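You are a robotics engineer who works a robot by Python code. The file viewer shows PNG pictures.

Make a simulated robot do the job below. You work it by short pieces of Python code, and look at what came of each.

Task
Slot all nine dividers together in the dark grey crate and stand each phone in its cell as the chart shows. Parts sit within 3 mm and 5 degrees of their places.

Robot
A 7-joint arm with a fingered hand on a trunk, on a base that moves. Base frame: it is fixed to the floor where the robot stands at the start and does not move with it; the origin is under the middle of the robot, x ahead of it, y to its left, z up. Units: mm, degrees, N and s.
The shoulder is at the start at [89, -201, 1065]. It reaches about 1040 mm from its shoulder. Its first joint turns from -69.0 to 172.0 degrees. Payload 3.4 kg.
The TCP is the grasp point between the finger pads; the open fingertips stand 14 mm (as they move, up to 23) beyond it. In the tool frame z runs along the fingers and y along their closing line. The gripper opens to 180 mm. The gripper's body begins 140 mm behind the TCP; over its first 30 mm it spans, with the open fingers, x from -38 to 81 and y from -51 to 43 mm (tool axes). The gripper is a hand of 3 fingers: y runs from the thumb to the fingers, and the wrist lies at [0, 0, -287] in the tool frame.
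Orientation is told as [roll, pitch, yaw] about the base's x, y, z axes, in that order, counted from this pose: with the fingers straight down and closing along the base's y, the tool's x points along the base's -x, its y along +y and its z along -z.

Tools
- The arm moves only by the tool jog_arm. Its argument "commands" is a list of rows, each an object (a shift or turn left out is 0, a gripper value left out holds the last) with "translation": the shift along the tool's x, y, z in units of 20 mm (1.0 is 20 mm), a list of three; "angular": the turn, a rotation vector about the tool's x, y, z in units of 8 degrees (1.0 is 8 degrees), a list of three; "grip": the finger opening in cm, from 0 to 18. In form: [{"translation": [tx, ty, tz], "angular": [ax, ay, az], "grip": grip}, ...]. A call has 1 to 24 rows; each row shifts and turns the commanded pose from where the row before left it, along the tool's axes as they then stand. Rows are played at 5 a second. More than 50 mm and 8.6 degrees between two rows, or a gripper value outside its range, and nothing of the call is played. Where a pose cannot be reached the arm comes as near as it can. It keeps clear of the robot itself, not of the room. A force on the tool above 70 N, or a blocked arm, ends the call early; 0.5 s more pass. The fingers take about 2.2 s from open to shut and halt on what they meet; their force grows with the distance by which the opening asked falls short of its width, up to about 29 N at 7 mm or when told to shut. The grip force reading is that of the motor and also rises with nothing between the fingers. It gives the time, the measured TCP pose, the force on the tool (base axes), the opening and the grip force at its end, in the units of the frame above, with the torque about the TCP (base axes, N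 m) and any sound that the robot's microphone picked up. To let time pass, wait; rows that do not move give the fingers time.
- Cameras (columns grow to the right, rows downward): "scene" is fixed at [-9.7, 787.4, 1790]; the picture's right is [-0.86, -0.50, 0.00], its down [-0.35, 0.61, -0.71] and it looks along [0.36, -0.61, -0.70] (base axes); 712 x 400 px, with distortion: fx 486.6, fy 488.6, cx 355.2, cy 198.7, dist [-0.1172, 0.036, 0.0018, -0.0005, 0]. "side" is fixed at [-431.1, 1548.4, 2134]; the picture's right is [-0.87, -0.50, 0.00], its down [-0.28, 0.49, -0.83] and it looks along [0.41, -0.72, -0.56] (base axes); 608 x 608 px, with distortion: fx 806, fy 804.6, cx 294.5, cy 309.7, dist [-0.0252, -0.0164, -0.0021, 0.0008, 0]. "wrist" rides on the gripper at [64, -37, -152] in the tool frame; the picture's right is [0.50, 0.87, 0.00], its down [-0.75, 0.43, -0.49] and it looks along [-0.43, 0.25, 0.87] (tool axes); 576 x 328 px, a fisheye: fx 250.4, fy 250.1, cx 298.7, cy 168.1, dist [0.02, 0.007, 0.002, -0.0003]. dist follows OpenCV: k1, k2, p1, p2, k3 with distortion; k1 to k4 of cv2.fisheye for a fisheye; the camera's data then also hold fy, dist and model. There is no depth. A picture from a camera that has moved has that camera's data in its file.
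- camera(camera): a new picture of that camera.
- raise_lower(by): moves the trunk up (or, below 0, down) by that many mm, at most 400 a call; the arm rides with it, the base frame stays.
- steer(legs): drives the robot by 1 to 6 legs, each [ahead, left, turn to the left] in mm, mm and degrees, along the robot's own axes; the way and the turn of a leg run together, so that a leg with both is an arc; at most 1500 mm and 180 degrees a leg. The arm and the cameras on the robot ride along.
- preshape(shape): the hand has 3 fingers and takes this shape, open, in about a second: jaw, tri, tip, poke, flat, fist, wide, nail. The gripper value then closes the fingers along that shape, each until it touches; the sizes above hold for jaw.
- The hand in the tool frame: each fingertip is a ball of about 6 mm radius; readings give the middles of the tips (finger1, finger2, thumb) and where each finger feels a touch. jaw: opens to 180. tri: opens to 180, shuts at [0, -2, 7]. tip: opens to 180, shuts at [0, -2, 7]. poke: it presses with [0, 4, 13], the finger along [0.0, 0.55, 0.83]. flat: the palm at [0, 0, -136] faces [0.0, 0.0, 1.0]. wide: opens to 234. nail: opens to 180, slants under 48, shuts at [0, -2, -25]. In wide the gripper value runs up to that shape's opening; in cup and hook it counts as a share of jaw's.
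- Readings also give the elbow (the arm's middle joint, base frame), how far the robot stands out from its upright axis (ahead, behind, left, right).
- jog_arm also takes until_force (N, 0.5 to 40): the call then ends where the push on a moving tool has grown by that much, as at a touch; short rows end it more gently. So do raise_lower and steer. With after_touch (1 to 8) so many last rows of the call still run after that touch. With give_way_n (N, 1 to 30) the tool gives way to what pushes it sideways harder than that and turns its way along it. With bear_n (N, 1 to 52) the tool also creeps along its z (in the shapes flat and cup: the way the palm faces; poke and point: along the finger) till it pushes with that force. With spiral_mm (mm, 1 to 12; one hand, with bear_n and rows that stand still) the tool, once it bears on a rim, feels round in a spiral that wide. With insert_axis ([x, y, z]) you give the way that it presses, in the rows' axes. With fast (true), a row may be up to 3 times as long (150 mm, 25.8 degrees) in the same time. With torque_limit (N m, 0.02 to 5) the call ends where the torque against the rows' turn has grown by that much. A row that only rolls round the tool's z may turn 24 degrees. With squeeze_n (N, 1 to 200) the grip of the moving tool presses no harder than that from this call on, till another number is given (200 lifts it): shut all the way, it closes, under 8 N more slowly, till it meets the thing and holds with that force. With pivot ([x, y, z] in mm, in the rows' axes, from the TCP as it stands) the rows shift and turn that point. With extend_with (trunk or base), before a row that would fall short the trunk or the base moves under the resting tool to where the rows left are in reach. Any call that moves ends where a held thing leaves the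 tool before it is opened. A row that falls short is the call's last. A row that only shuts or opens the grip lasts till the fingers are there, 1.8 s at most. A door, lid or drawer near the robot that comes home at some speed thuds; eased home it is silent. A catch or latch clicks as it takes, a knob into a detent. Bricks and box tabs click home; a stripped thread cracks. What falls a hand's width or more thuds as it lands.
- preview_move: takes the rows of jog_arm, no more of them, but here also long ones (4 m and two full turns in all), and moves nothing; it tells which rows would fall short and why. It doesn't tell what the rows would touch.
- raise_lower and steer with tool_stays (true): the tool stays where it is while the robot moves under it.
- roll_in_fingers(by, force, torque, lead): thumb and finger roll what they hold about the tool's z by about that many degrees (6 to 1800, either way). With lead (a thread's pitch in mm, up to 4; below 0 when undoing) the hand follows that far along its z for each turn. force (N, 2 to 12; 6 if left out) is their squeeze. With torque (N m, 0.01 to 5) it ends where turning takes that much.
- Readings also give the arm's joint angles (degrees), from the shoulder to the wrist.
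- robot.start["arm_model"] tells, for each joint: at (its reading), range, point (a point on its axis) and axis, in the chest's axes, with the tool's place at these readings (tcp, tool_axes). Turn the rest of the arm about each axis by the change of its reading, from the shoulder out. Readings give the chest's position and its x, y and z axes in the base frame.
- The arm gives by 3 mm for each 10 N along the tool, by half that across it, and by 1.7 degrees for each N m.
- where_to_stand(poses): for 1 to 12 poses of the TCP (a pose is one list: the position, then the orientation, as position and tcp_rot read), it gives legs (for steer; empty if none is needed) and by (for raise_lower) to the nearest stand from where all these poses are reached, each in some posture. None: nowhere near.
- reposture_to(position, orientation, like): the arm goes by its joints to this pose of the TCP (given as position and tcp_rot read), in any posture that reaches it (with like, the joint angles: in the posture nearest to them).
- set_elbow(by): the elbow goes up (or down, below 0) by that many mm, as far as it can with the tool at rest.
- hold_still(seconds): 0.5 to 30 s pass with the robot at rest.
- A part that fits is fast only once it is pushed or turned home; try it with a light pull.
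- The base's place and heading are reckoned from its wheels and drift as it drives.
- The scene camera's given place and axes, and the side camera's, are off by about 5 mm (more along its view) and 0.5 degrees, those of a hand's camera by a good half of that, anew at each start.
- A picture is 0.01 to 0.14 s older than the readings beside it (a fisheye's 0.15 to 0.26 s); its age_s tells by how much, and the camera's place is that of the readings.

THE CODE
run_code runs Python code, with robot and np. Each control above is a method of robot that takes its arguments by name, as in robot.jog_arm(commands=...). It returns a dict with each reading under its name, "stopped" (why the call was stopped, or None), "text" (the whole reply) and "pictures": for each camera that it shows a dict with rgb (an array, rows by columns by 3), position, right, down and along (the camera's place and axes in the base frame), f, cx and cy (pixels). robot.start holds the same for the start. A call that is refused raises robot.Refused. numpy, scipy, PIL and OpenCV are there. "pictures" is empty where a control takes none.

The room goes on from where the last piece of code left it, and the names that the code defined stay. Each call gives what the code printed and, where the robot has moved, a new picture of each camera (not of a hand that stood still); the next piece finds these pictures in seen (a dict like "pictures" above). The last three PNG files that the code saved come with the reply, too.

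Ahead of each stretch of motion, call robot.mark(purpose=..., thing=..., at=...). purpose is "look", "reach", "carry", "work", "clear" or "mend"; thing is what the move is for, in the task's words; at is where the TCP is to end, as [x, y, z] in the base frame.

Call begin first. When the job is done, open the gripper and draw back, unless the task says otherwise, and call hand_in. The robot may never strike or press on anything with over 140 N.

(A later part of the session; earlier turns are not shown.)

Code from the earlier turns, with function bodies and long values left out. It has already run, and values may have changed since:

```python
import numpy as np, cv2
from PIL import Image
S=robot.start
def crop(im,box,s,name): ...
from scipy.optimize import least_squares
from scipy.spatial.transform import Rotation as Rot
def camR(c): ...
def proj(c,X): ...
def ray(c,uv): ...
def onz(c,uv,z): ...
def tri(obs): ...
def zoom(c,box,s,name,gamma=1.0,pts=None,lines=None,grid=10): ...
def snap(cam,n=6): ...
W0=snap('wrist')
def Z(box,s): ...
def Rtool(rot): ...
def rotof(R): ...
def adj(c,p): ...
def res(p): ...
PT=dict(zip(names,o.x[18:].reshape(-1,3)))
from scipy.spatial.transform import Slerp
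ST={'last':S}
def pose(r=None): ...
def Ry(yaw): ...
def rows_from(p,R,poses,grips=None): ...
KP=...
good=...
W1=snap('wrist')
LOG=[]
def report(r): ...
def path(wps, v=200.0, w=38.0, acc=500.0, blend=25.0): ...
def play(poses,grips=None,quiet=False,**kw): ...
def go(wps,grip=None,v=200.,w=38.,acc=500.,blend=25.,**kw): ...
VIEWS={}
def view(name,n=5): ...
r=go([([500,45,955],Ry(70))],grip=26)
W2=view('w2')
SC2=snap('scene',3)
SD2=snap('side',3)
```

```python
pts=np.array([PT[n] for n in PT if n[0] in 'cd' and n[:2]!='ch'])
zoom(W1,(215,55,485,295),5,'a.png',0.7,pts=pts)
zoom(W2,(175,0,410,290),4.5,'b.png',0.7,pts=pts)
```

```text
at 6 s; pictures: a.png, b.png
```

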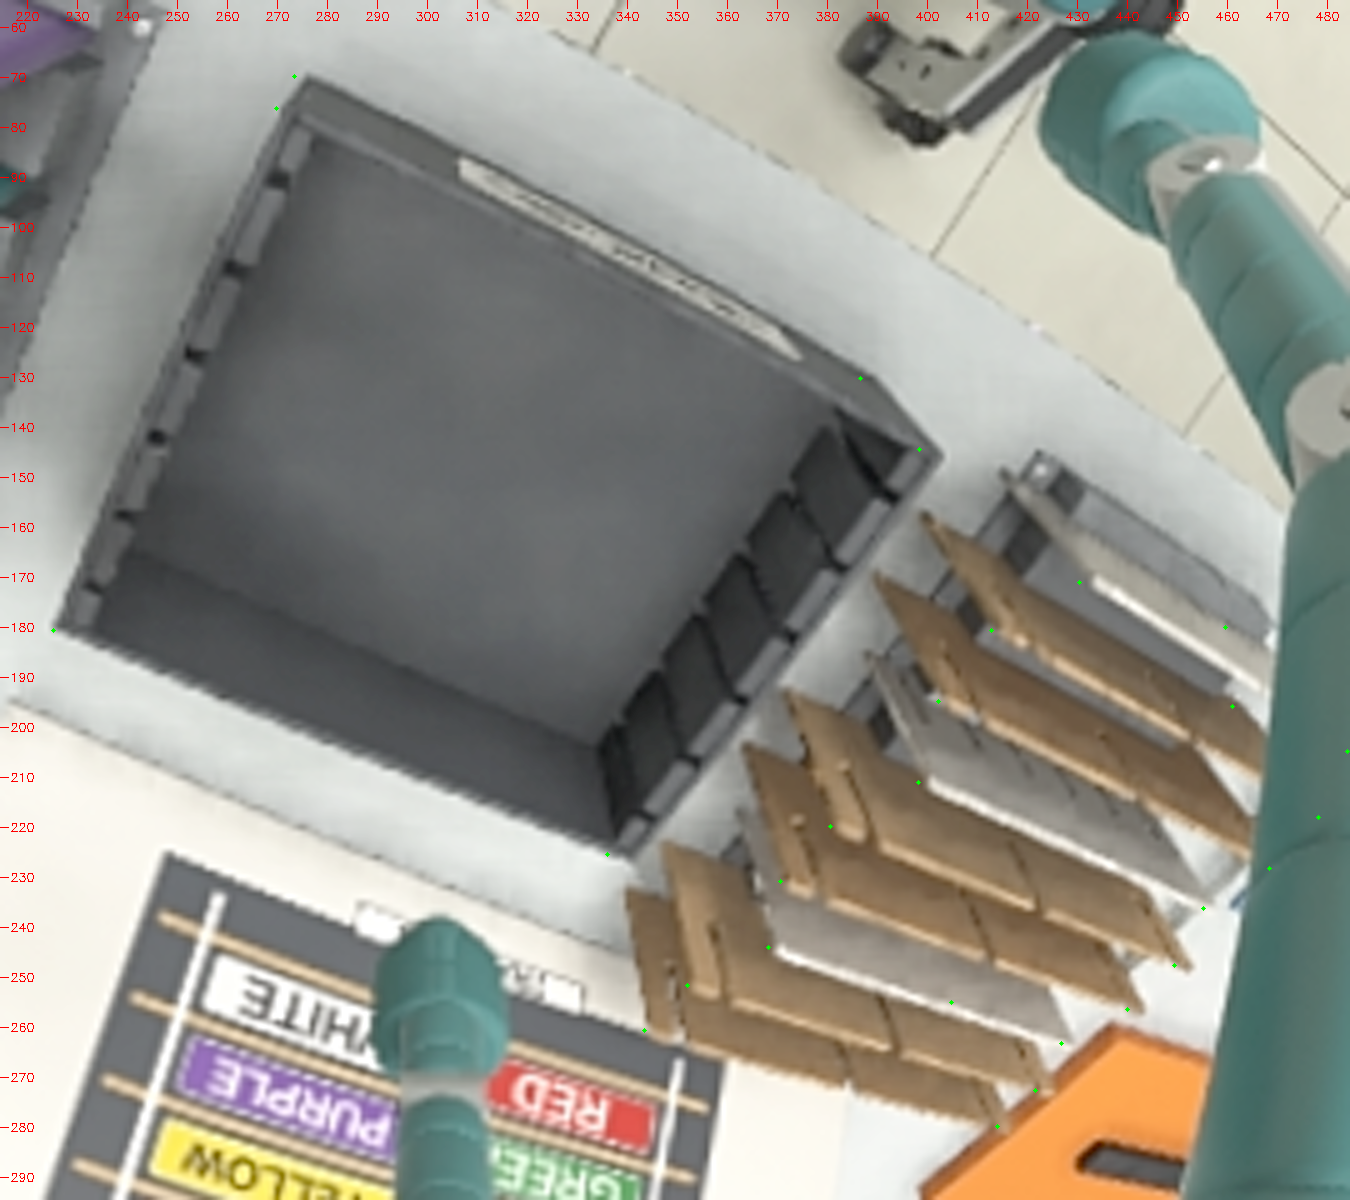

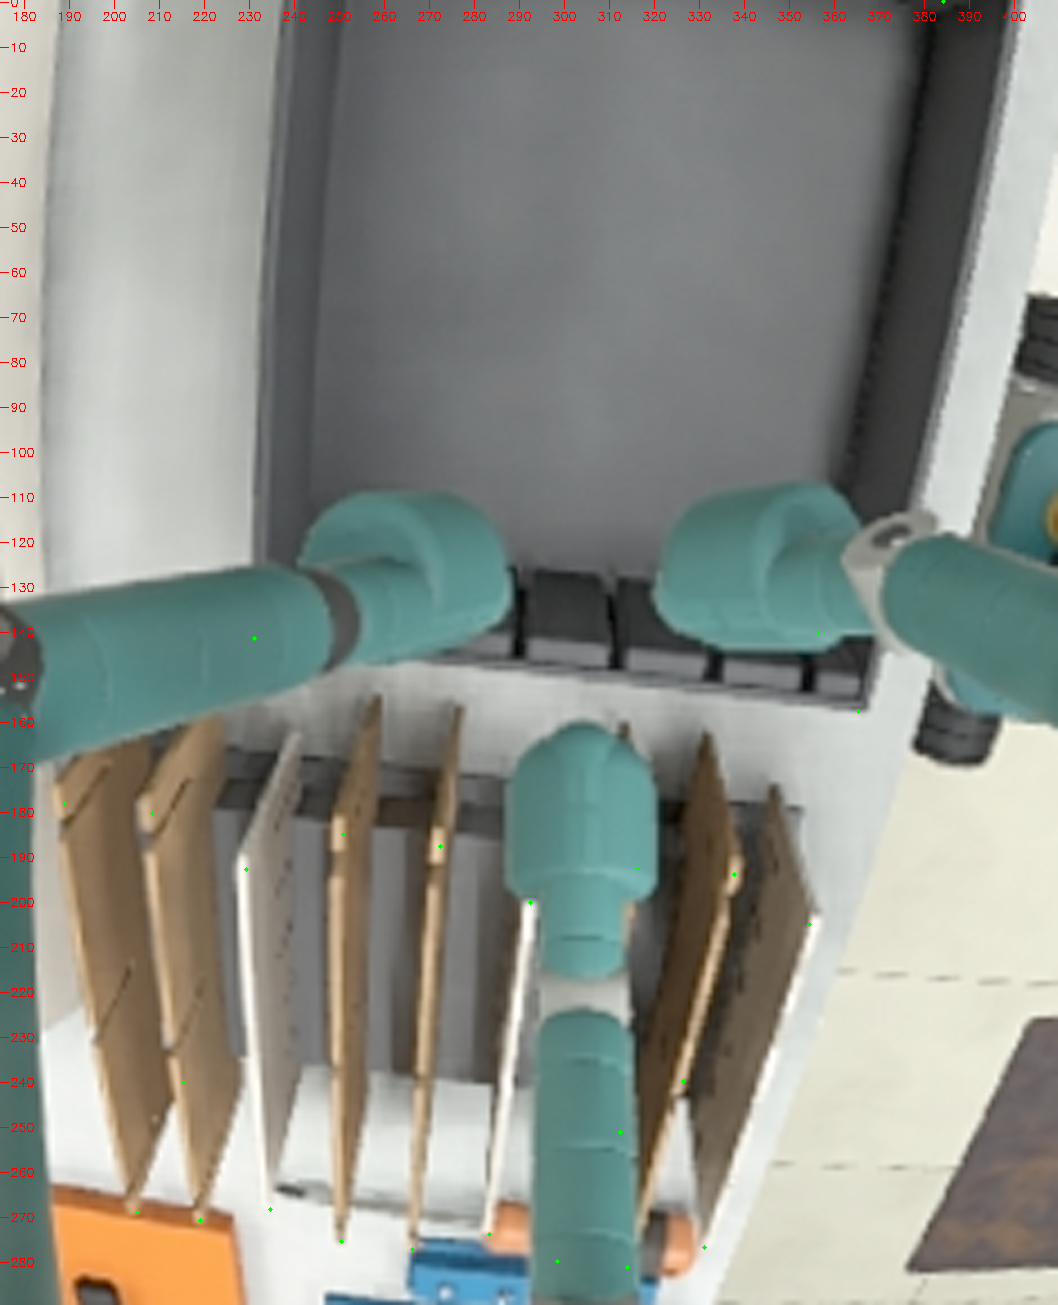

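```python
r=go([([617,255,893],Ry(93))],grip=26)
W3=view('w3')
zoom(W3,(100,0,500,328),3.4,'c.png',0.8,pts=pts,grid=20)
```

```text
t 8.1 pos [613.9, 256.0, 894.0] rot [0.2, -0.1, 92.8] | meas-cmd [-3.1  1.   1. ] [ 0.09  0.2  -0.2 ] | F [0.3, 0.1, 1.1] T [-0.01, 0.04, 0.02] w 25.0 ff 0.1 stop None
at 8 s; pictures: scene, wrist, side, c.png
```

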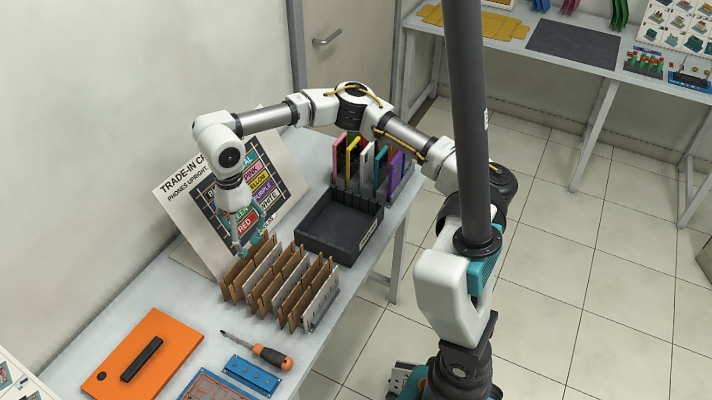

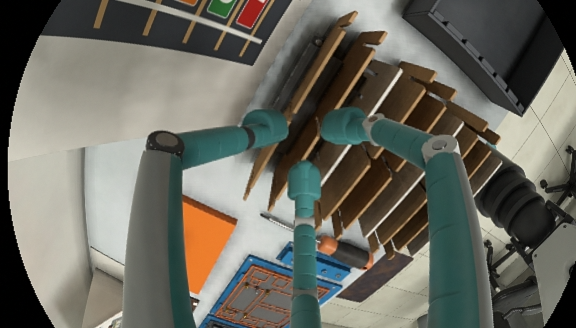

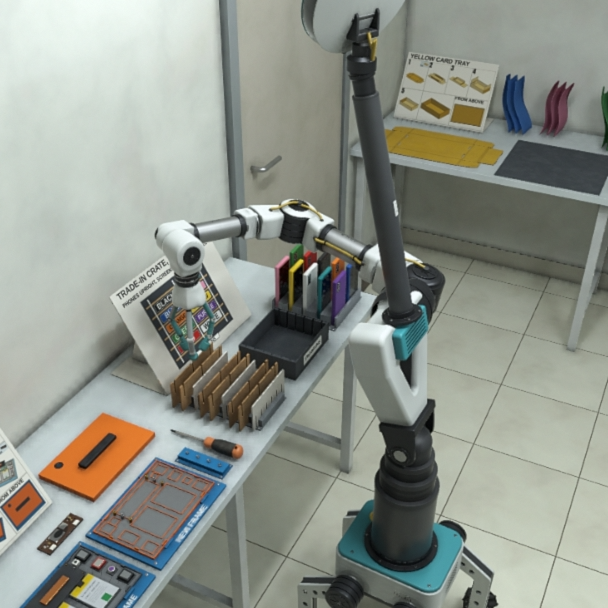

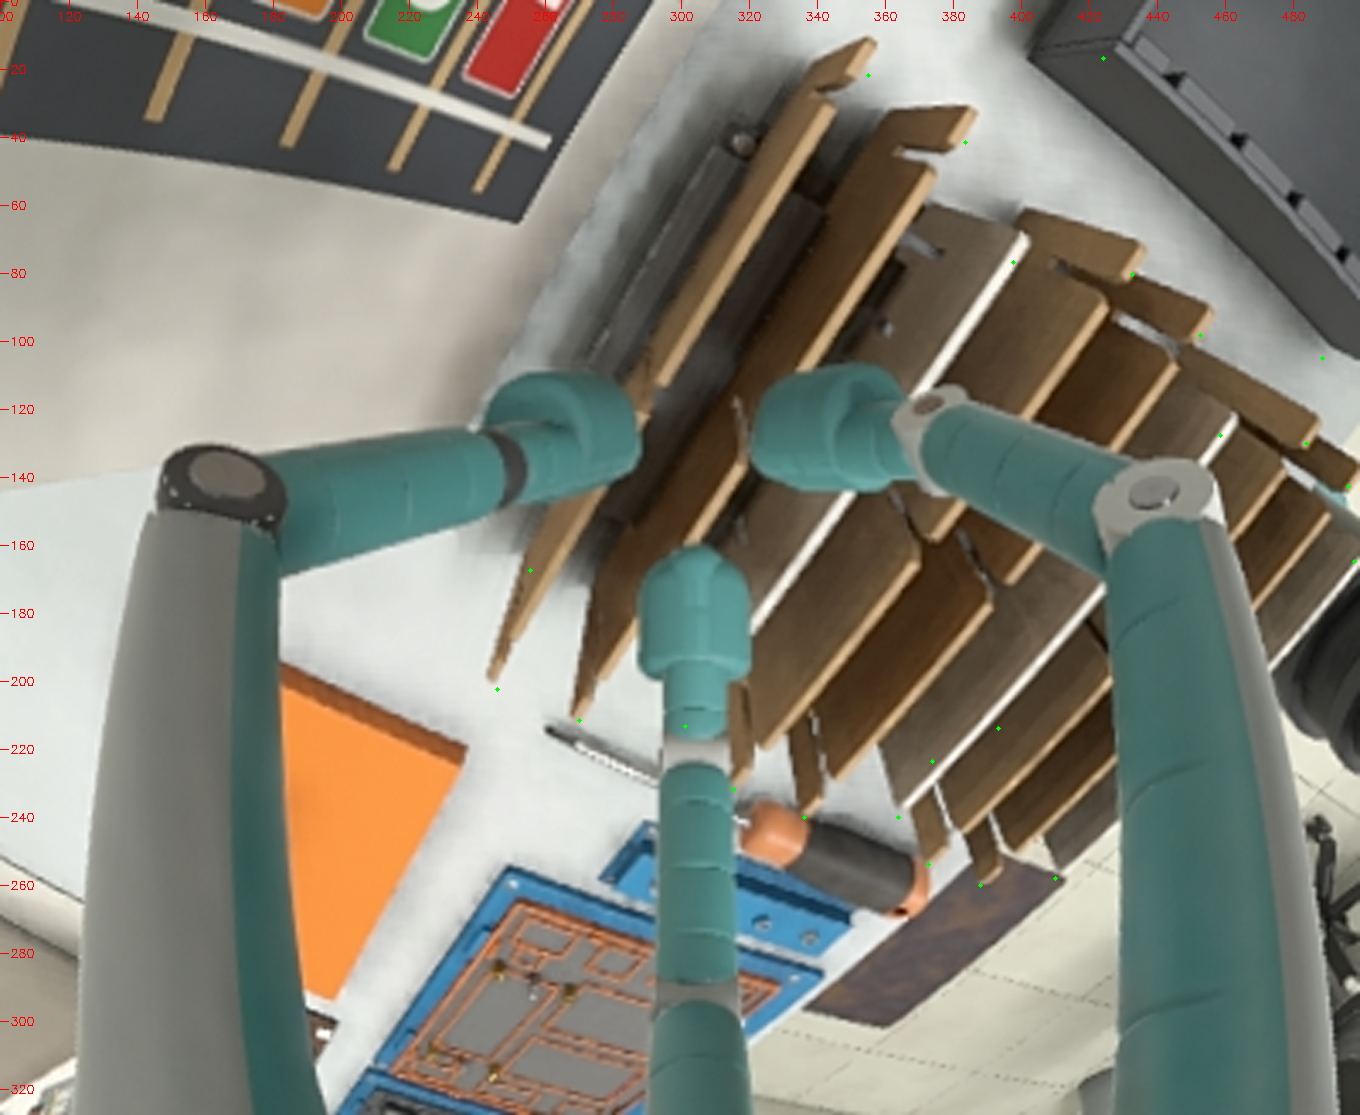

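```python
zoom(W3,(300,0,460,125),8,'a.png',0.7)
zoom(W3,(390,0,576,130),7,'b.png',0.55)
zoom(W3,(230,100,420,265),7,'c.png',0.7)
```

```text
at 8 s; pictures: a.png, b.png, c.png
```

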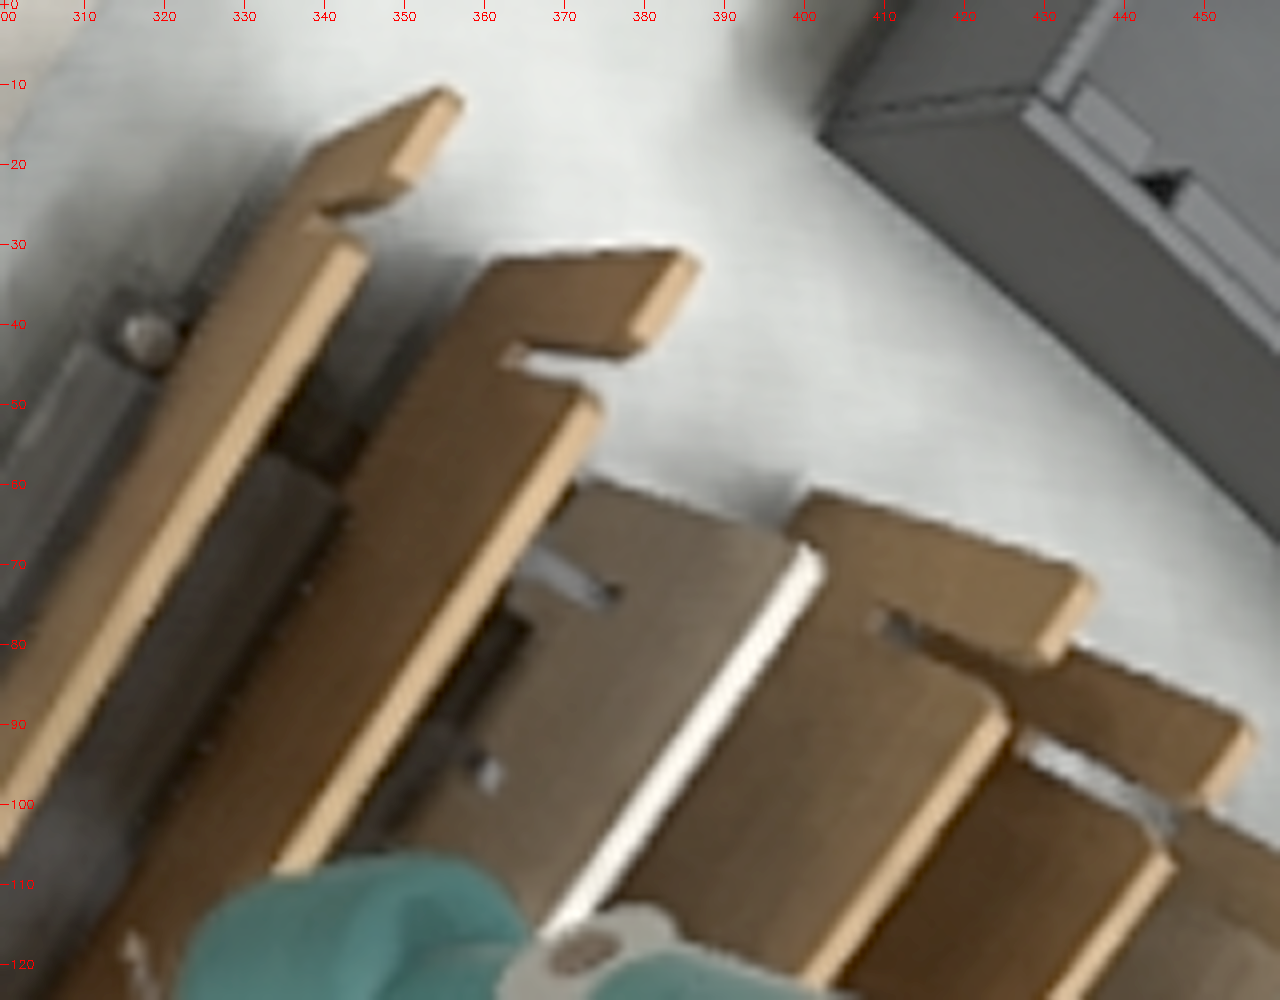

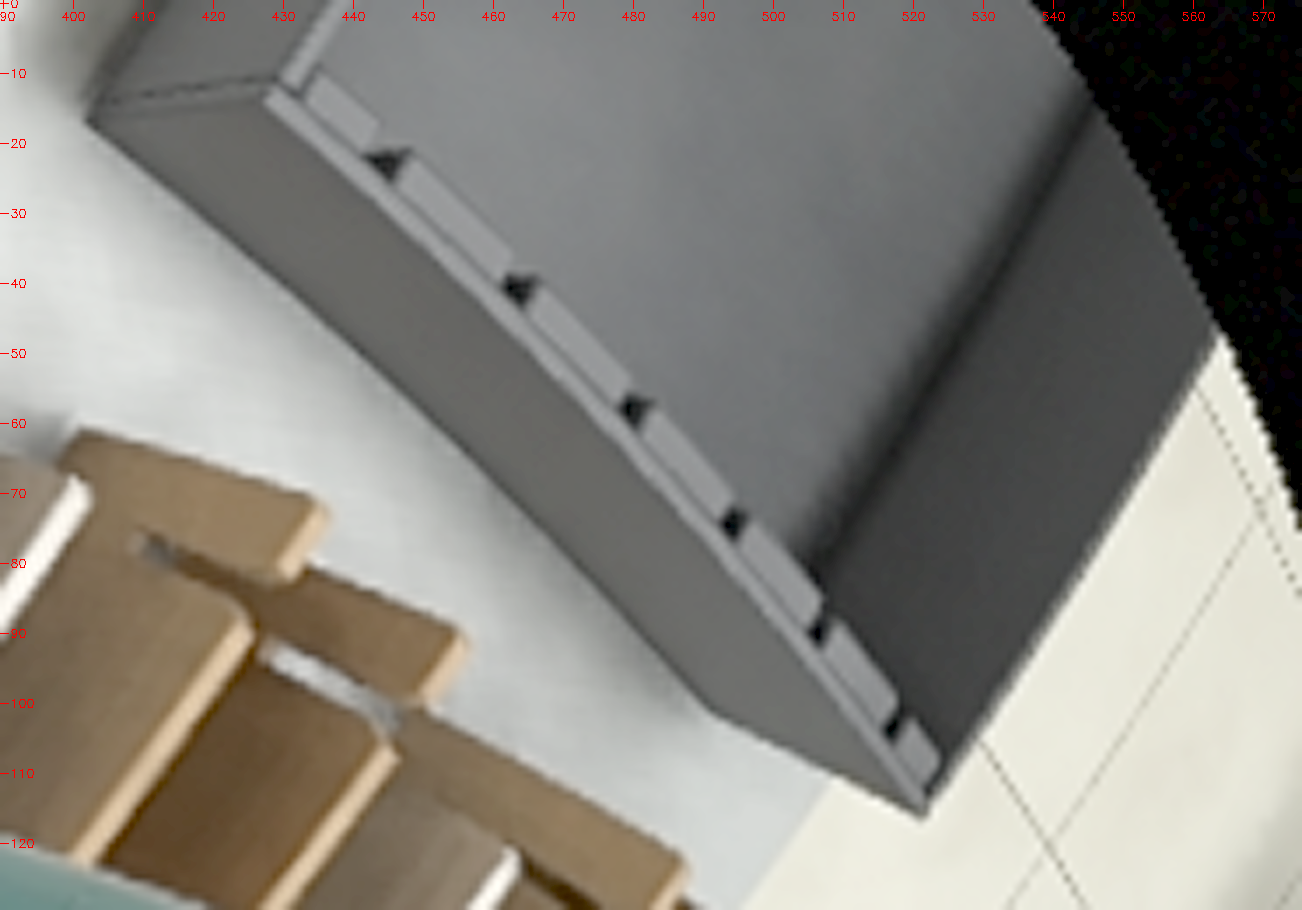

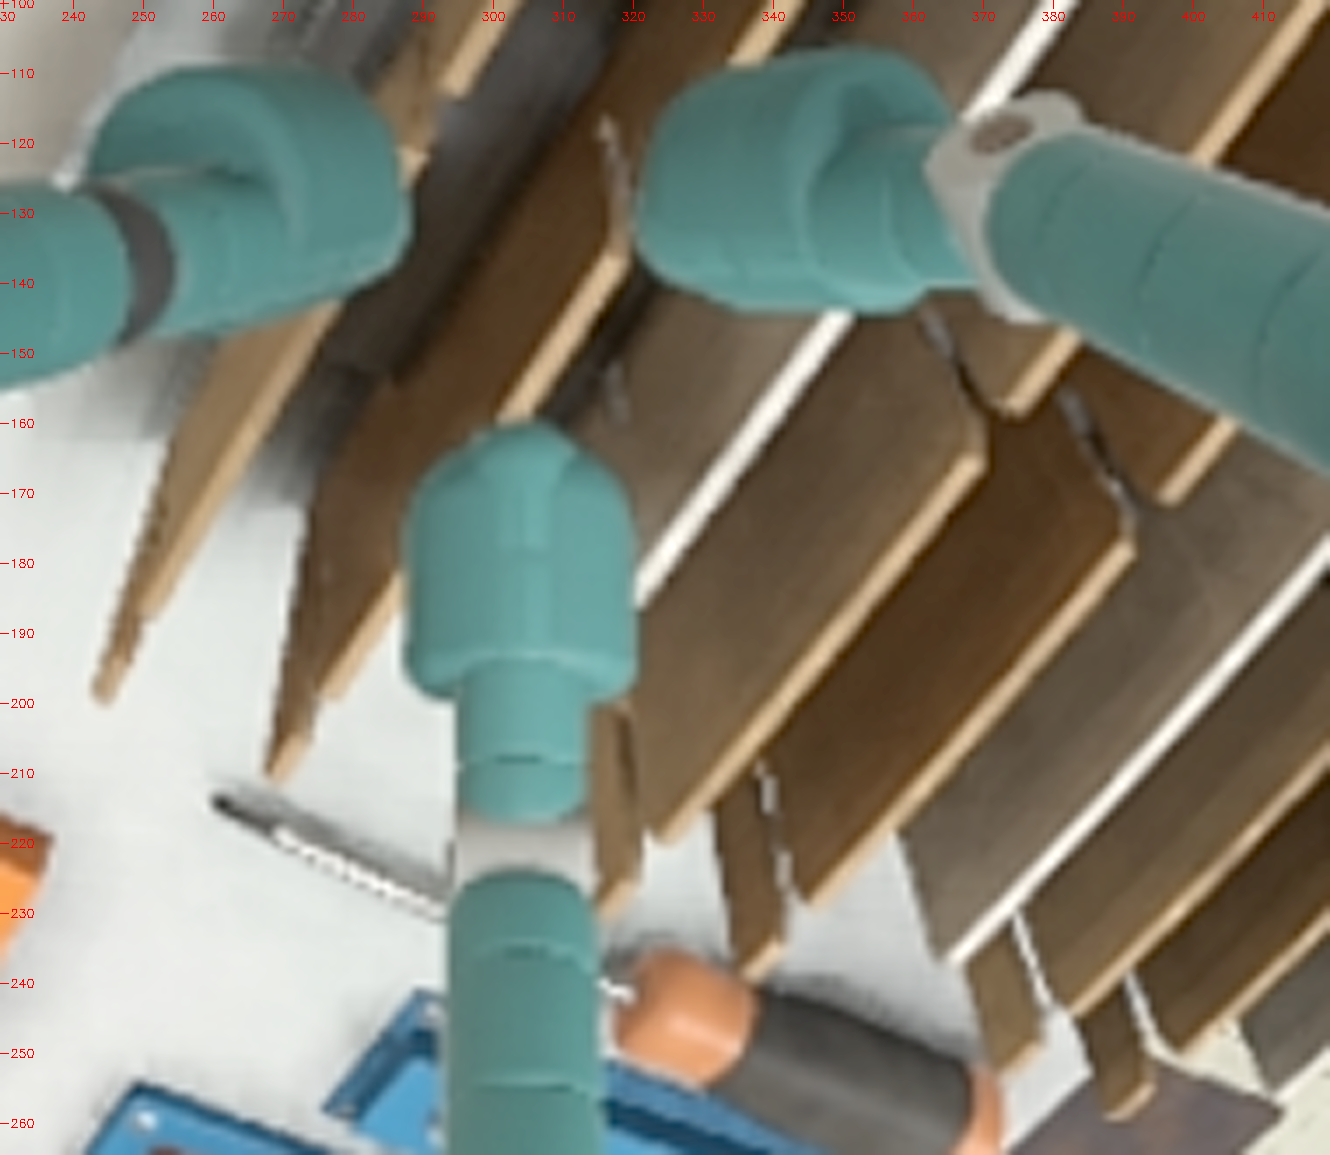

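```python
CAMP=np.array([64.3,-37.1,-152.3]); 
_r=np.array([0.5,np.sqrt(3)/2,0]); _a=np.array([-0.4262,0.2461,0.8705]); _a/=np.linalg.norm(_a); CAMR=np.array([_r,np.cross(_a,_r),_a])
def rv(d): return Rot.from_rotvec(np.radians(d)).as_matrix()
def mkcam(c,p,R,he):
    d=dict(c); d['position']=p+R@(CAMP+he[:3]); M=(R@rv(he[3:])@CAMR.T).T
    d['right'],d['down'],d['along']=M; return d
class Par:
    def __init__(s): s.v={}; s.pr={}
    def add(s,n,val,sig,mean=None):
        val=np.atleast_1d(np.array(val,float)); s.v[n]=val.copy(); s.pr[n]=(val.copy() if mean is None else np.atleast_1d(np.array(mean,float)),np.ones(len(val))*sig)
    def solve(s,fn,free=None,loss='soft_l1',nfev=30):
        free=free or list(s.v); x0=np.concatenate([s.v[n] for n in free])
        def un(x):
            v=dict(s.v); i=0
            for n in free: k=len(s.v[n]); v[n]=x[i:i+k]; i+=k
            return v
        def f(x):
            v=un(x); r=fn(v); r=np.sign(r)*np.sqrt(2*(np.sqrt(1+r*r)-1))
            return np.r_[r,np.concatenate([(v[n]-s.pr[n][0])/s.pr[n][1] for n in free])]
        o=least_squares(f,x0,max_nfev=nfev,x_scale='jac'); s.v=un(o.x)
        sd=np.sqrt(np.diag(np.linalg.pinv(o.jac.T@o.jac))); s.sd={}; i=0
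        for n in free: k=len(s.v[n]); s.sd[n]=sd[i:i+k]; i+=k
        return fn(s.v)
M=Par()
M.add('he',np.zeros(6),np.array([2,2,2,.25,.25,.25]))
M.add('crate',[493,3,3.2,824,765],np.array([20,20,5,20,20]))
M.add('cdim',[87.3,102.5,28,6.0],np.array([5,5,1,1.0]))
M.add('ddim',[197,165,848,770,82],10)
ISW=[True,False,False,True,False,False,True,False,False]
for i in range(9):
    c=(PT[f'd{i}R']+PT[f'd{i}L'])/2; M.add(f'd{i}',[c[0],c[1],3,0],np.array([10,10,1,1.5]))
W0['cp'],W0['cR']=W0['mp'],W0['mR']; VIEWS['w0']=W0
for n in VIEWS: M.add('v'+n,np.zeros(6),np.array([4,4,.7,.12,.12,.4]) if n=='w0' else np.array([.8,.8,.8,.12,.12,.12]))
def tpose(v,n):
    c=VIEWS[n]; e=v['v'+n]
    p=(c['cp']+c['mp'])/2 if 0 else c['mp']
    Rm=Rot.from_matrix([c['cR'],c['mR']]).mean().as_matrix()
    return p+e[:3],rv(e[3:])@Rm
def vcam(v,n):
    p,R=tpose(v,n); return mkcam(VIEWS[n],p,R,v['he'])
def Rz(a): return rv([0,0,a])
def cpt(v,u,w,z):
    c=v['crate']; q=Rz(c[2])@np.array([u,w,0.]); return np.array([c[0]+q[0],c[1]+q[1],z])
def dpt(v,i,s,h=0,t=0):
    d=v[f'd{i}']; q=Rz(d[2])@rv([0,d[3],0])@np.array([t,s,-h]); return np.array([d[0],d[1],v['ddim'][2]])+q
def mp(v,k):
    a,b,pi,dep=v['cdim']; c=v['crate']; D=v['ddim']
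    if k[0]=='c': return cpt(v,k[1]*a,k[2]*b,c[3] if k[3]=='t' else c[4])
    if k[0]=='g': return cpt(v,(k[1]-2.5)*pi,k[2]*(b-dep),c[3])
    L=D[1 if ISW[k[1]] else 0]/2
    if k[0]=='e': return dpt(v,k[1],k[2]*L)
    if k[0]=='s': return dpt(v,k[1],k[2]*D[4])
    if k[0]=='b': return dpt(v,k[1],k[2]*L,D[2]-D[3],k[3])
PO=[]
def ob(n,box,s,L):
    z=Z(box,s)
    for k,uv in L: PO.append((n,k,np.array(z(*uv))))
ob('w3',(300,0),8,[(('e',8,-1),(452,95)),(('e',7,-1),(690,257)),(('e',6,-1),(815,553)),(('e',5,-1),(1090,577)),(('e',4,-1),(1248,727)),(('s',8,-1),(379,217)),(('s',7,-1),(617,375)),(('s',5,-1),(1022,691)),(('s',4,-1),(1181,831)),(('b',8,-1,1.5),(308,155)),(('b',7,-1,1.5),(490,260)),(('b',5,-1,1.5),(810,490)),(('c',1,1,'t'),(1022,117)),(('c',1,1,'b'),(817,137))])
ob('w3',(390,0),7,[(('c',-1,1,'t'),(925,820)),(('c',-1,1,'b'),(708,712))]+[(('g',5-i,1),q) for i,q in enumerate([(388,155),(524,281),(639,403),(738,517),(824,625),(899,720)])])
ob('w3',(230,100),7,[(('e',8,1),(103,703)),(('e',7,1),(277,783)),(('e',4,1),(752,983)),(('e',3,1),(950,965)),(('e',2,1),(1003,1072)),(('e',1,1),(1120,1118)),(('e',0,1),(1278,1095)),(('s',8,0),(432,123)),(('s',5,0),(996,435)),(('s',4,0),(1147,523))])
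ob('w2',(175,95),6,[(('e',8,-1),(78,472)),(('e',7,-1),(193,497)),(('e',6,-1),(323,568)),(('e',5,-1),(452,518)),(('e',4,-1),(583,535)),(('e',1,-1),(983,572)),(('e',0,-1),(1088,652)),(('e',8,1),(178,1050)),(('e',7,1),(266,1060)),(('e',5,1),(454,1088)),(('e',4,1),(550,1095)),(('b',5,-1,0),(503,357)),(('b',4,-1,0),(613,370)),(('b',6,-1,0),(397,405)),(('b',2,-1,0),(832,393)),(('b',1,-1,0),(942,405)),(('b',0,-1,0),(1032,478)),(('c',-1,1,'t'),(1157,378)),(('g',3,1),(692,292)),(('g',2,1),(822,305)),(('g',1,1),(952,320)),(('g',0,1),(1078,335))])
ob('w1',(215,55),5,[(('c',-1,-1,'t'),(287,113)),(('c',-1,1,'t'),(944,455)),(('c',1,1,'t'),(632,862)),(('c',1,-1,'t'),(53,627)),(('c',-1,-1,'b'),(306,73)),(('c',-1,1,'b'),(873,375))]+[(('g',i,1),q) for i,q in enumerate([(893,497),(840,568),(792,638),(743,702),(697,762),(648,818)])]+[(('g',i,-1),q) for i,q in enumerate([(280,180),(238,268),(197,355),(158,437),(125,515),(92,590)])]+[(('e',i,-1),q) for i,q in [(0,(1095,580)),(1,(1000,630)),(3,(928,782)),(4,(840,830)),(5,(785,887)),(6,(777,950)),(7,(693,990)),(8,(648,1032))]]+[(('e',i,1),q) for i,q in [(3,(1213,903)),(4,(1193,967)),(5,(1143,1010)),(6,(1072,1043)),(7,(1052,1093)),(8,(1008,1130))]])
ob('w0',(300,135),8,[(('c',-1,1,'t'),(1212,578)),(('c',-1,-1,'t'),(524,212)),(('c',1,-1,'t'),(76,828)),(('c',1,1,'t'),(745,1052)),(('c',-1,-1,'b'),(458,78)),(('c',-1,1,'b'),(1110,438))]+[(('g',i,-1),q) for i,q in enumerate([(490,303),(410,410),(337,512),(268,607),(203,697),(140,782)])]+[(('g',i,1),q) for i,q in enumerate([(1155,637),(1080,718),(1003,797),(933,870),(863,937),(793,1000)])])
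def rp(v):
    C={n:vcam(v,n) for n in set(o[0] for o in PO)}
    return np.concatenate([(proj(C[n],mp(v,k))[0]-uv)/0.5 for n,k,uv in PO])
rr=M.solve(rp); print(np.sqrt(np.mean(rr**2))*.5)
for n in M.v: print(n,M.v[n].round(2),M.sd[n].round(2))
print([(o[0],o[1],(e*.5).round(1).tolist()) for o,e in zip(PO,rr.reshape(-1,2)) if np.abs(e).max()>2])
```

```text
0.4238011454074984
he [-5.01 -1.6   0.    0.12  0.01  0.25] [1.09 1.29 1.91 0.1  0.11 0.17]
crate [495.45   2.08   2.81 827.   765.25] [1.02 1.03 0.19 2.27 2.54]
cdim [ 86.84 104.39  27.17   6.21] [0.44 0.52 0.15 0.26]
ddim [199.12 163.72 846.98 770.14  85.27] [1.04 1.12 2.22 2.51 0.54]
d0 [ 4.0116e+02  2.4426e+02  2.6300e+00 -2.2000e-01] [1.07 1.05 0.45 0.69]
d1 [ 4.2880e+02  2.4514e+02  3.0500e+00 -6.0000e-02] [1.04 1.03 0.36 0.66]
d2 [4.5815e+02 2.4661e+02 2.7800e+00 1.1000e-01] [1.44 1.14 0.57 1.32]
d3 [485.36 247.8    3.17   0.  ] [1.1  1.14 0.42 1.5 ]
d4 [5.1323e+02 2.5013e+02 3.2600e+00 1.3000e-01] [1.06 1.02 0.24 0.59]
d5 [ 5.4136e+02  2.5126e+02  3.0900e+00 -3.4000e-01] [1.14 1.06 0.27 0.47]
d6 [5.6939e+02 2.5164e+02 3.3100e+00 5.2000e-01] [1.33 1.19 0.45 0.63]
d7 [ 5.9795e+02  2.5398e+02  2.9600e+00 -1.8000e-01] [1.29 1.15 0.23 0.49]
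d8 [ 6.2594e+02  2.5546e+02  2.9300e+00 -4.2000e-01] [1.38 1.19 0.23 0.56]
vw1 [ 0.05 -0.83  0.27  0.06 -0.    0.08] [0.74 0.74 0.63 0.1  0.11 0.09]
vw2 [ 0.19  0.76 -0.07 -0.03 -0.04  0.03] [0.64 0.64 0.64 0.1  0.11 0.09]
vw3 [-0.46  0.02  0.05 -0.05  0.08 -0.17] [0.7  0.72 0.64 0.11 0.1  0.09]
vw0 [-1.62  0.68 -0.19 -0.1  -0.01  0.13] [1.27 1.3  0.63 0.1  0.11 0.17]
[('w3', ('b', 8, -1, 1.5), [0.4, -1.4]), ('w2', ('e', 7, -1), [0.4, -1.1]), ('w1', ('c', -1, -1, 't'), [0.3, -2.0]), ('w1', ('e', 3, 1), [0.1, 1.3]), ('w0', ('c', 1, 1, 't'), [2.2, -0.1])]
at 8 s; pictures: none, as the robot has not moved
```

```python
def rebase(p,R): ST['p']=np.array(p,float); ST['R']=R
p3,R3=tpose(M.v,'w3'); print(p3,rotof(R3))
ST['p']=ST['p']+np.array([-3.0,0.5,1.2]); print(ST['p'],rotof(ST['R']))
for n in ('w2','w3'): VIEWS[n]['cp']=VIEWS[n]['cp']+np.array([-3.0,0.5,1.2])
tgt=dpt(M.v,8,0,0,-4.0); tgt[2]=847.0
robot.mark(purpose='reach',thing='far brown divider',at=tgt.round(1).tolist())
r=go([(tgt+[0,0,26],Ry(93)),(tgt,Ry(93))],grip=22,v=40,blend=6,until_force=3)
print(r['text'])
W4=view('w4')
zoom(W4,(200,0,440,250),5,'c.png',0.7)
```

```text
[613.43814202 256.01701109 894.05139374] [ 1.80435856e-01 -6.85281240e-03  9.27340662e+01]
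[614.  255.5 894.2] [ 0.  0. 93.]
t 10.5 pos [625.2, 254.8, 846.1] rot [0.2, -0.1, 92.8] | meas-cmd [ 3.3 -0.5 -0.9] [ 0.09  0.2  -0.2 ] | F [0.2, -0.3, -0.2] T [-0.02, -0.01, -0.04] w 21.3 ff 0.1 stop None
time_s: 10.5
position: [625.2, 254.8, 846.1]
tcp_rot: [0.2, -0.1, 92.8]
contact_force: [0.2, -0.3, -0.2]
wrist_torque: [-0.02, -0.01, -0.04]
width: 21.3
finger_force: 0.1
shape: jaw
fingertips: [[15.8, 8.9, 7.2], [-15.4, 9.6, 5.7], [0.4, -17.0, 7.3]]
joint angles: [109.0, 12.4, -87.8, 78.0, -85.3, 94.6, 63.3]
elbow: [507.6, -79.7, 1105.6]
joints allow a turn about the tool's z of: [110.0, -230.0]
trunk travel left (down, up): [-175.0, 367.0]
robot x, y, heading: [37.8, 171.0, -0.0]
stands out: [696.0, 277.0, 267.0, 325.0]
chest position: [112.3, 168.6, 1069.7]
chest axes: [[0.9724, 0.0038, -0.2332], [-0.0034, 1.0, 0.0021], [0.2332, -0.0013, 0.9724]]
at 10 s; pictures: scene, wrist, side, c.png
```

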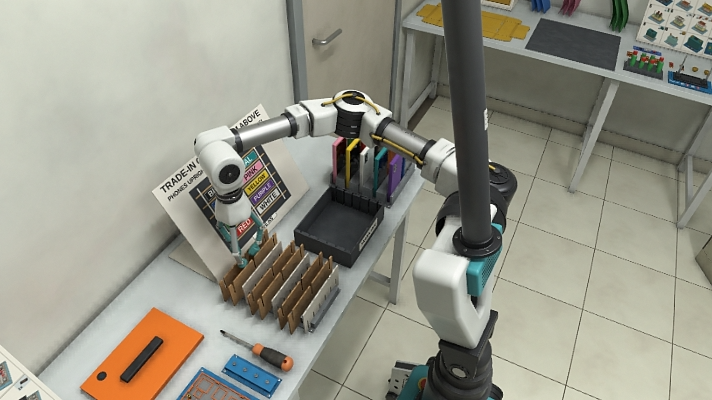

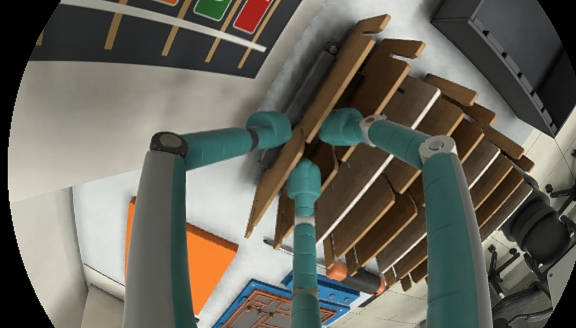

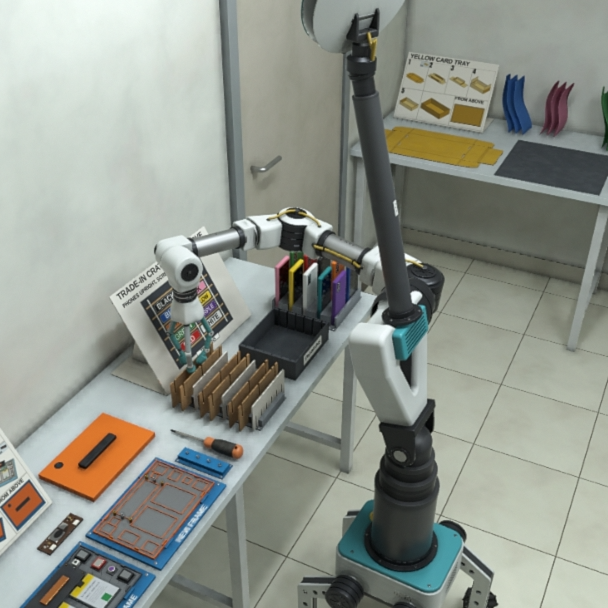

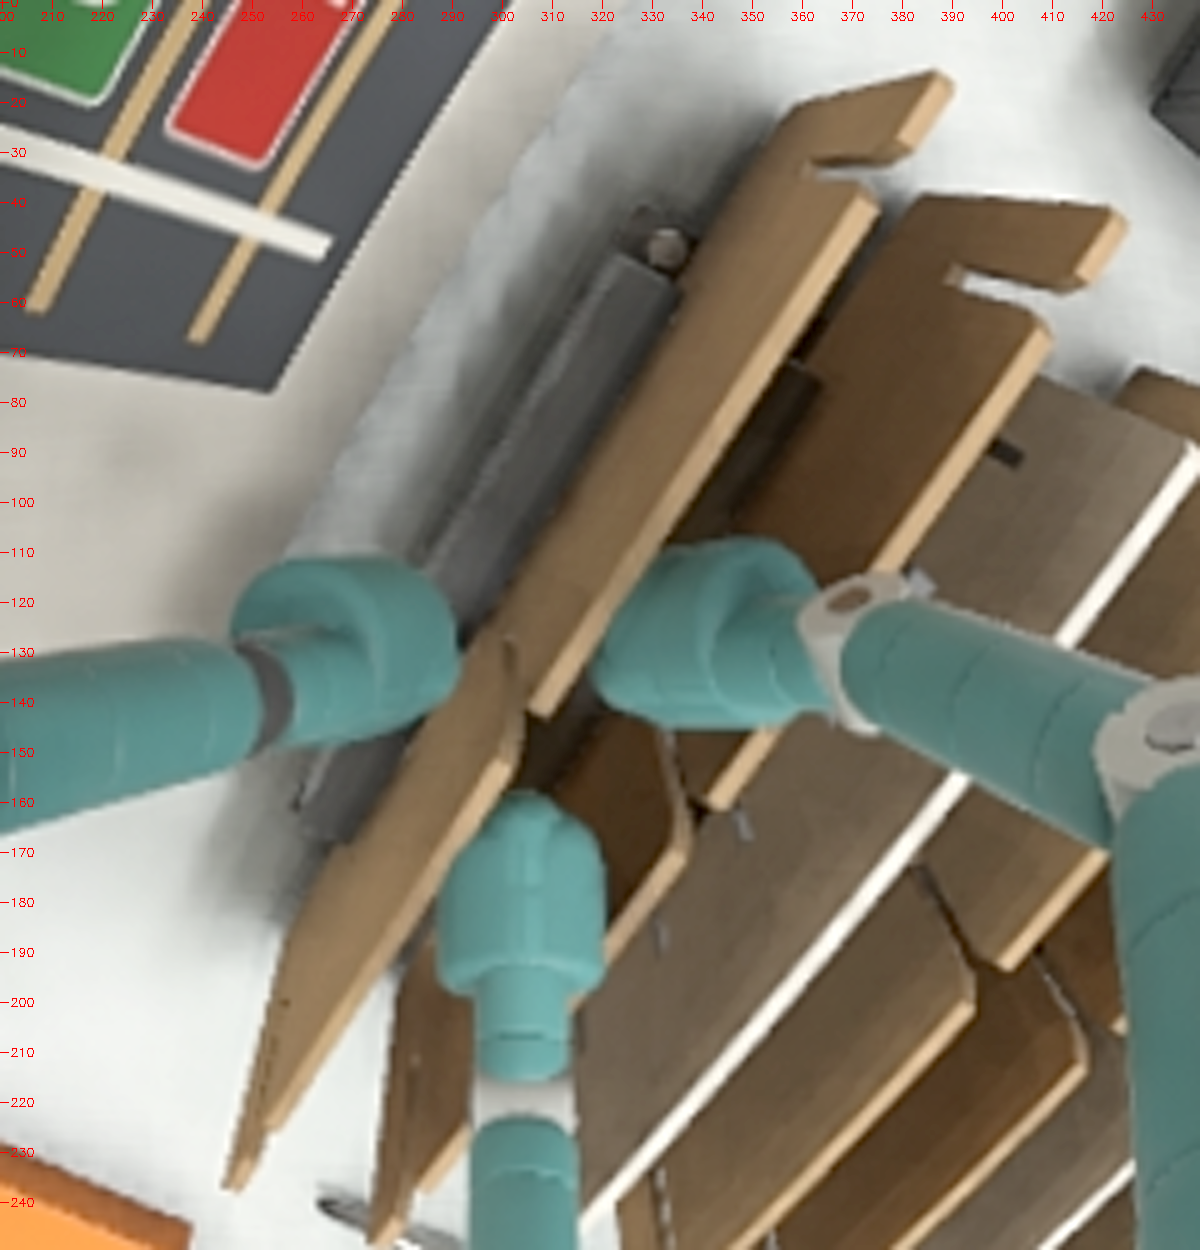

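```python
from scipy.ndimage import map_coordinates, gaussian_filter1d
M.add('misc',[3.0,7.0,4.0,3.0,6.5,0.3,3.0],np.array([.3,1,1,.5,1,.7,1]))  # plate t, slot mouth, groove width, wall, liner depth, liner drop, floor
def fmask(c,tips=None,pad=0):
    # capsule model of the fingers, in the tool frame
    tips=c['tips'] if tips is None else tips
    cam=mkcam(c,np.zeros(3),np.eye(3),M.v['he']); m=np.zeros(c['rgb'].shape[:2],np.uint8)
    for t in tips:
        r=np.hypot(t[0],t[1]); e=np.array([t[0]/r,t[1]/r,0]); z=np.array([0,0,1.]); f=(r-18.5)/77.5
        kn=np.array([58+f*27,-57-f*10]); dip=np.array([39+f*56,-14-f*10]); cap=np.array([r+10-f*4,3-f*3])
        ch=[((26,-150),kn,10.5),(kn,dip,9),(dip,(r,7),8),(cap+[3*(1-f),-4],cap+[-2*(1-f),3],14)]
        for a,b,rad in ch:
            for s in np.linspace(0,1,25):
                q=np.array(a)*(1-s)+np.array(b)*s; X=e*q[0]+z*q[1]; d=np.linalg.norm(X-cam['position'])
                u=proj(cam,X)[0]; cv2.circle(m,(int(u[0]),int(u[1])),int(rad/d*262+2+pad),1,-1)
    yy,xx=np.mgrid[:m.shape[0],:m.shape[1]]
    m[np.hypot(xx-298.7,yy-168.1)>283]=1
    return m
def dframe(v,i):
    d=v[f'd{i}']; return np.array([d[0],d[1],v['ddim'][2]]),Rz(d[2])@rv([0,d[3],0])
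def cframe(v):
    c=v['crate']; return np.array([c[0],c[1],c[3]]),Rz(c[2])
def plate_geo(v,white):
    D=v['ddim']; t=v['misc'][0]/2; H=D[2]-D[3]; L=D[1 if white else 0]/2; mo=v['misc'][1]/2+.8; E=[]
    if white: sp=[(-L+1,L-1)]
    else: sp=[(-L+1,-D[4]-mo),(-D[4]+mo,-mo),(mo,D[4]-mo),(D[4]+mo,L-1)]
    for s in(-1,1):
        for a,b in sp: E.append(([s*t,a,0],[s*t,b,0]))
        for e in(-1,1): E.append(([s*t,e*L,-2],[s*t,e*L,-H+2]))
        E.append(([s*t,-L+1,-H],[s*t,L-1,-H]))
    return np.array(E,float),np.array([[[-t,-L,-H],[t,L,0]]])
def crate_geo(v):
    a,b,pi,_=v['cdim']; t,mo,gw,wl,ld,dr,fl=v['misc']; H=v['crate'][3]-v['crate'][4]; E=[];B=[]
    for s in(-1,1):
        for z in(0,-H):
            E.append(([s*a,-b+3,z],[s*a,b-3,z])); E.append(([-a+3,s*b,z],[a-3,s*b,z]))
        for e in(-1,1): E.append(([s*a,e*b,-3],[s*a,e*b,-H+3]))
        E.append(([s*(a-wl),-b+12,0],[s*(a-wl),b-12,0]))
        B.append([[min(s*a,s*(a-wl)),-b,-H],[max(s*a,s*(a-wl)),b,0]]); B.append([[-a,min(s*b,s*(b-wl)),-H],[a,max(s*b,s*(b-wl)),0]])
        xs=[-a+wl]+[(i-2.5)*pi+k*gw/2 for i in range(6) for k in(-1,1)]+[a-wl]; y0,y1=s*(b-wl-ld),s*(b-wl)
        for j in range(7):
            x0,x1=xs[2*j],xs[2*j+1]; B.append([[x0,min(y0,y1),-H],[x1,max(y0,y1),-dr]])
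            E.append(([x0+1.5,y0,-dr],[x1-1.5,y0,-dr]))
            for x,ok in((x0,j>0),(x1,j<6)):
                if ok: E.append(([x,y0+s*1.2,-dr],[x,y1-s*1.2,-dr])); E.append(([x,y0,-dr-6],[x,y0,-H+8]))
    return np.array(E,float),np.array(B,float)
def objgeo(v,o):
    # o: ('crate',) or ('d',i) or ('p',param,white): returns origin,R,edges,boxes
    if o[0]=='crate': return cframe(v)+crate_geo(v)
    if o[0]=='d': return dframe(v,o[1])+plate_geo(v,ISW[o[1]])
    if o[0]=='p': q=v[o[1]]; return (q[:3],Rz(q[3])@rv([q[4],q[5],0]))+plate_geo(v,o[2])
    if o[0]=='rack':
        c=(dpt(v,0,0)+dpt(v,8,0))/2; c[2]=v['crate'][4]
        return c,Rz(3.1),np.zeros((0,2,3)),np.array([[[-126,-72,0],[126,72,33.]]])
def hidden(cp,X,geos):
    h=np.zeros(len(X),bool)
    for o,R,E,B in geos:
        c=(cp-o)@R; d=(X-o)@R-c; d[np.abs(d)<1e-9]=1e-9
        for lo,hi in B:
            t0=(lo+.12-c)/d; t1=(hi-.12-c)/d; tn=np.minimum(t0,t1).max(1); tf=np.maximum(t0,t1).min(1)
            h|=(tn<tf)&(tn<1)&(tf>0)
    return h
def find_edges(v,n,objs,win=2.0,step=3.0,thr=5,extra=()):
    c=VIEWS[n]; cam=vcam(v,n); geos=[objgeo(v,o) for o in objs]; allg=geos+[objgeo(v,o) for o in extra]
    if 'mask' not in c: c['mask']=fmask(c)
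    img=c['rgb'].astype(float); out=[]
    for o,(org,R,E,B) in zip(objs,geos):
        if not len(E): continue
        ei=[];ts=[]
        for k,(a,b) in enumerate(E):
            q=proj(cam,np.array([a,b])@R.T+org); m=int(np.clip(np.linalg.norm(q[1]-q[0])/step,1,60)); ei+=[k]*m; ts+=list((np.arange(m)+.5)/m)
        ei=np.array(ei);ts=np.array(ts); X=(E[ei,0]*(1-ts[:,None])+E[ei,1]*ts[:,None])@R.T+org
        T=(E[ei,1]-E[ei,0])@R.T; T/=np.linalg.norm(T,axis=1)[:,None]
        u=proj(cam,X); tg=proj(cam,X+T*.5)-u; ln=np.linalg.norm(tg,axis=1); tg/=ln[:,None]; nr=np.stack([-tg[:,1],tg[:,0]],1)
        ok=(u[:,0]>4)&(u[:,0]<571)&(u[:,1]>4)&(u[:,1]<323)&~hidden(cam['position'],X,allg)
        ok[ok]&=c['mask'][u[ok,1].astype(int),u[ok,0].astype(int)]==0
        idx=np.where(ok)[0]
        if not len(idx): continue
        s=np.arange(-win-1.5,win+1.51,.125); pr=0
        for k in(-1,0,1):
            G=u[idx,None,:]+s[None,:,None]*nr[idx,None,:]+k*.8*tg[idx,None,:]
            pr=pr+np.stack([map_coordinates(img[...,ch],[G[...,1],G[...,0]],order=3,mode='nearest') for ch in range(3)],-1)/3
        g=np.linalg.norm(gaussian_filter1d(pr,2.5,axis=1,order=1),axis=2)*8/np.sqrt(3); keep=[];off=[]
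        for j,gg in zip(idx,g):
            pk=np.where((gg[1:-1]>gg[:-2])&(gg[1:-1]>=gg[2:])&(gg[1:-1]>thr)&(np.abs(s[1:-1])<=win))[0]+1
            if not len(pk): continue
            pk=pk[gg[pk]>0.3*gg[pk].max()]; k=pk[np.argmin(np.abs(s[pk]))]
            keep.append(j); off.append(s[k]+.125*.5*(gg[k-1]-gg[k+1])/(gg[k-1]-2*gg[k]+gg[k+1]))
        if keep:
            keep=np.array(keep); out.append(dict(n=n,o=o,ei=ei[keep],t=ts[keep],u=u[keep]+nr[keep]*np.array(off)[:,None],nr=nr[keep]))
    return out
def redge(v,EO,sig=0.45):
    C={};G={};r=[]
    for e in EO:
        if e['n'] not in C: C[e['n']]=vcam(v,e['n'])
        if e['o'] not in G: G[e['o']]=objgeo(v,e['o'])
        org,R,E,B=G[e['o']]; t=e['t'][:,None]; X=(E[e['ei'],0]*(1-t)+E[e['ei'],1]*t)@R.T+org
        r.append(((proj(C[e['n']],X)-e['u'])*e['nr']).sum(1)/sig)
    return np.concatenate(r)
def show(n,objs,box,s,name,gamma=.7,v=None,extra=()):
    v=v or M.v; c=VIEWS[n]; cam=vcam(v,n); geos=[objgeo(v,o) for o in objs]; allg=geos+[objgeo(v,o) for o in extra]; P_=[]
    if 'mask' not in c: c['mask']=fmask(c)
    for org,R,E,B in geos:
        for a,b in E:
            m=max(2,int(np.linalg.norm(b-a)/2.5)); P_.append(np.linspace(a,b,m)@R.T+org)
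    X=np.concatenate(P_); X=X[~hidden(cam['position'],X,allg)]; u=proj(cam,X)
    ok=(u[:,0]>0)&(u[:,0]<575)&(u[:,1]>0)&(u[:,1]<327); u=u[ok]; u=u[c['mask'][u[:,1].astype(int),u[:,0].astype(int)]==0]
    x0,y0,x1,y1=box; o=cv2.resize(c['rgb'][y0:y1,x0:x1],None,fx=s,fy=s,interpolation=cv2.INTER_CUBIC); o=(255*(o/255.)**gamma).astype(np.uint8).copy()
    for p in u: cv2.circle(o,(int(round((p[0]-x0+.5)*s-.5)),int(round((p[1]-y0+.5)*s-.5))),1,(255,0,0),-1)
    Image.fromarray(o).save(name)
W0['tips']=W1['tips']=np.array(S['fingertips'])
def addview(n): M.add('v'+n,np.zeros(6),np.array([1.2,1.2,1.2,.15,.15,.15]))
addview('w4')
ob('w4',(200,0),5,[(('e',8,-1),(943,78)),(('e',8,1),(232,1190)),(('s',8,0),(520,733)),(('s',8,-1),(888,172)),(('s',5,0),(985,985)),(('s',4,0),(1097,1045)),(('c',1,1,'b'),(1150,113)),(('e',6,-1),(1192,452))])
rr=M.solve(rp,['vw4']); print(M.v['vw4'].round(2),rr[-16:].round(1))
ALL=[('crate',),('rack',)]+[('d',i) for i in range(9)]
show('w4',ALL,(200,0,560,300),3.6,'a.png')
Image.fromarray((VIEWS['w4']['rgb']*(1-.4*VIEWS['w4']['mask'][...,None])).astype(np.uint8)).save('b.png')
Image.fromarray((VIEWS['w1']['rgb']*(1-.4*fmask(W1)[...,None])).astype(np.uint8)).save('c.png')
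```

```text
[-0.98  1.55  0.62  0.06 -0.05  0.01] [ 1.   0.6 -0.3  0.5  0.7  0.1 -1.7  0.7 -0.4 -0.8 -0.3  0.9 -1.  -0.3
  2.2 -2.6]
at 10 s; pictures: a.png, b.png, c.png
```

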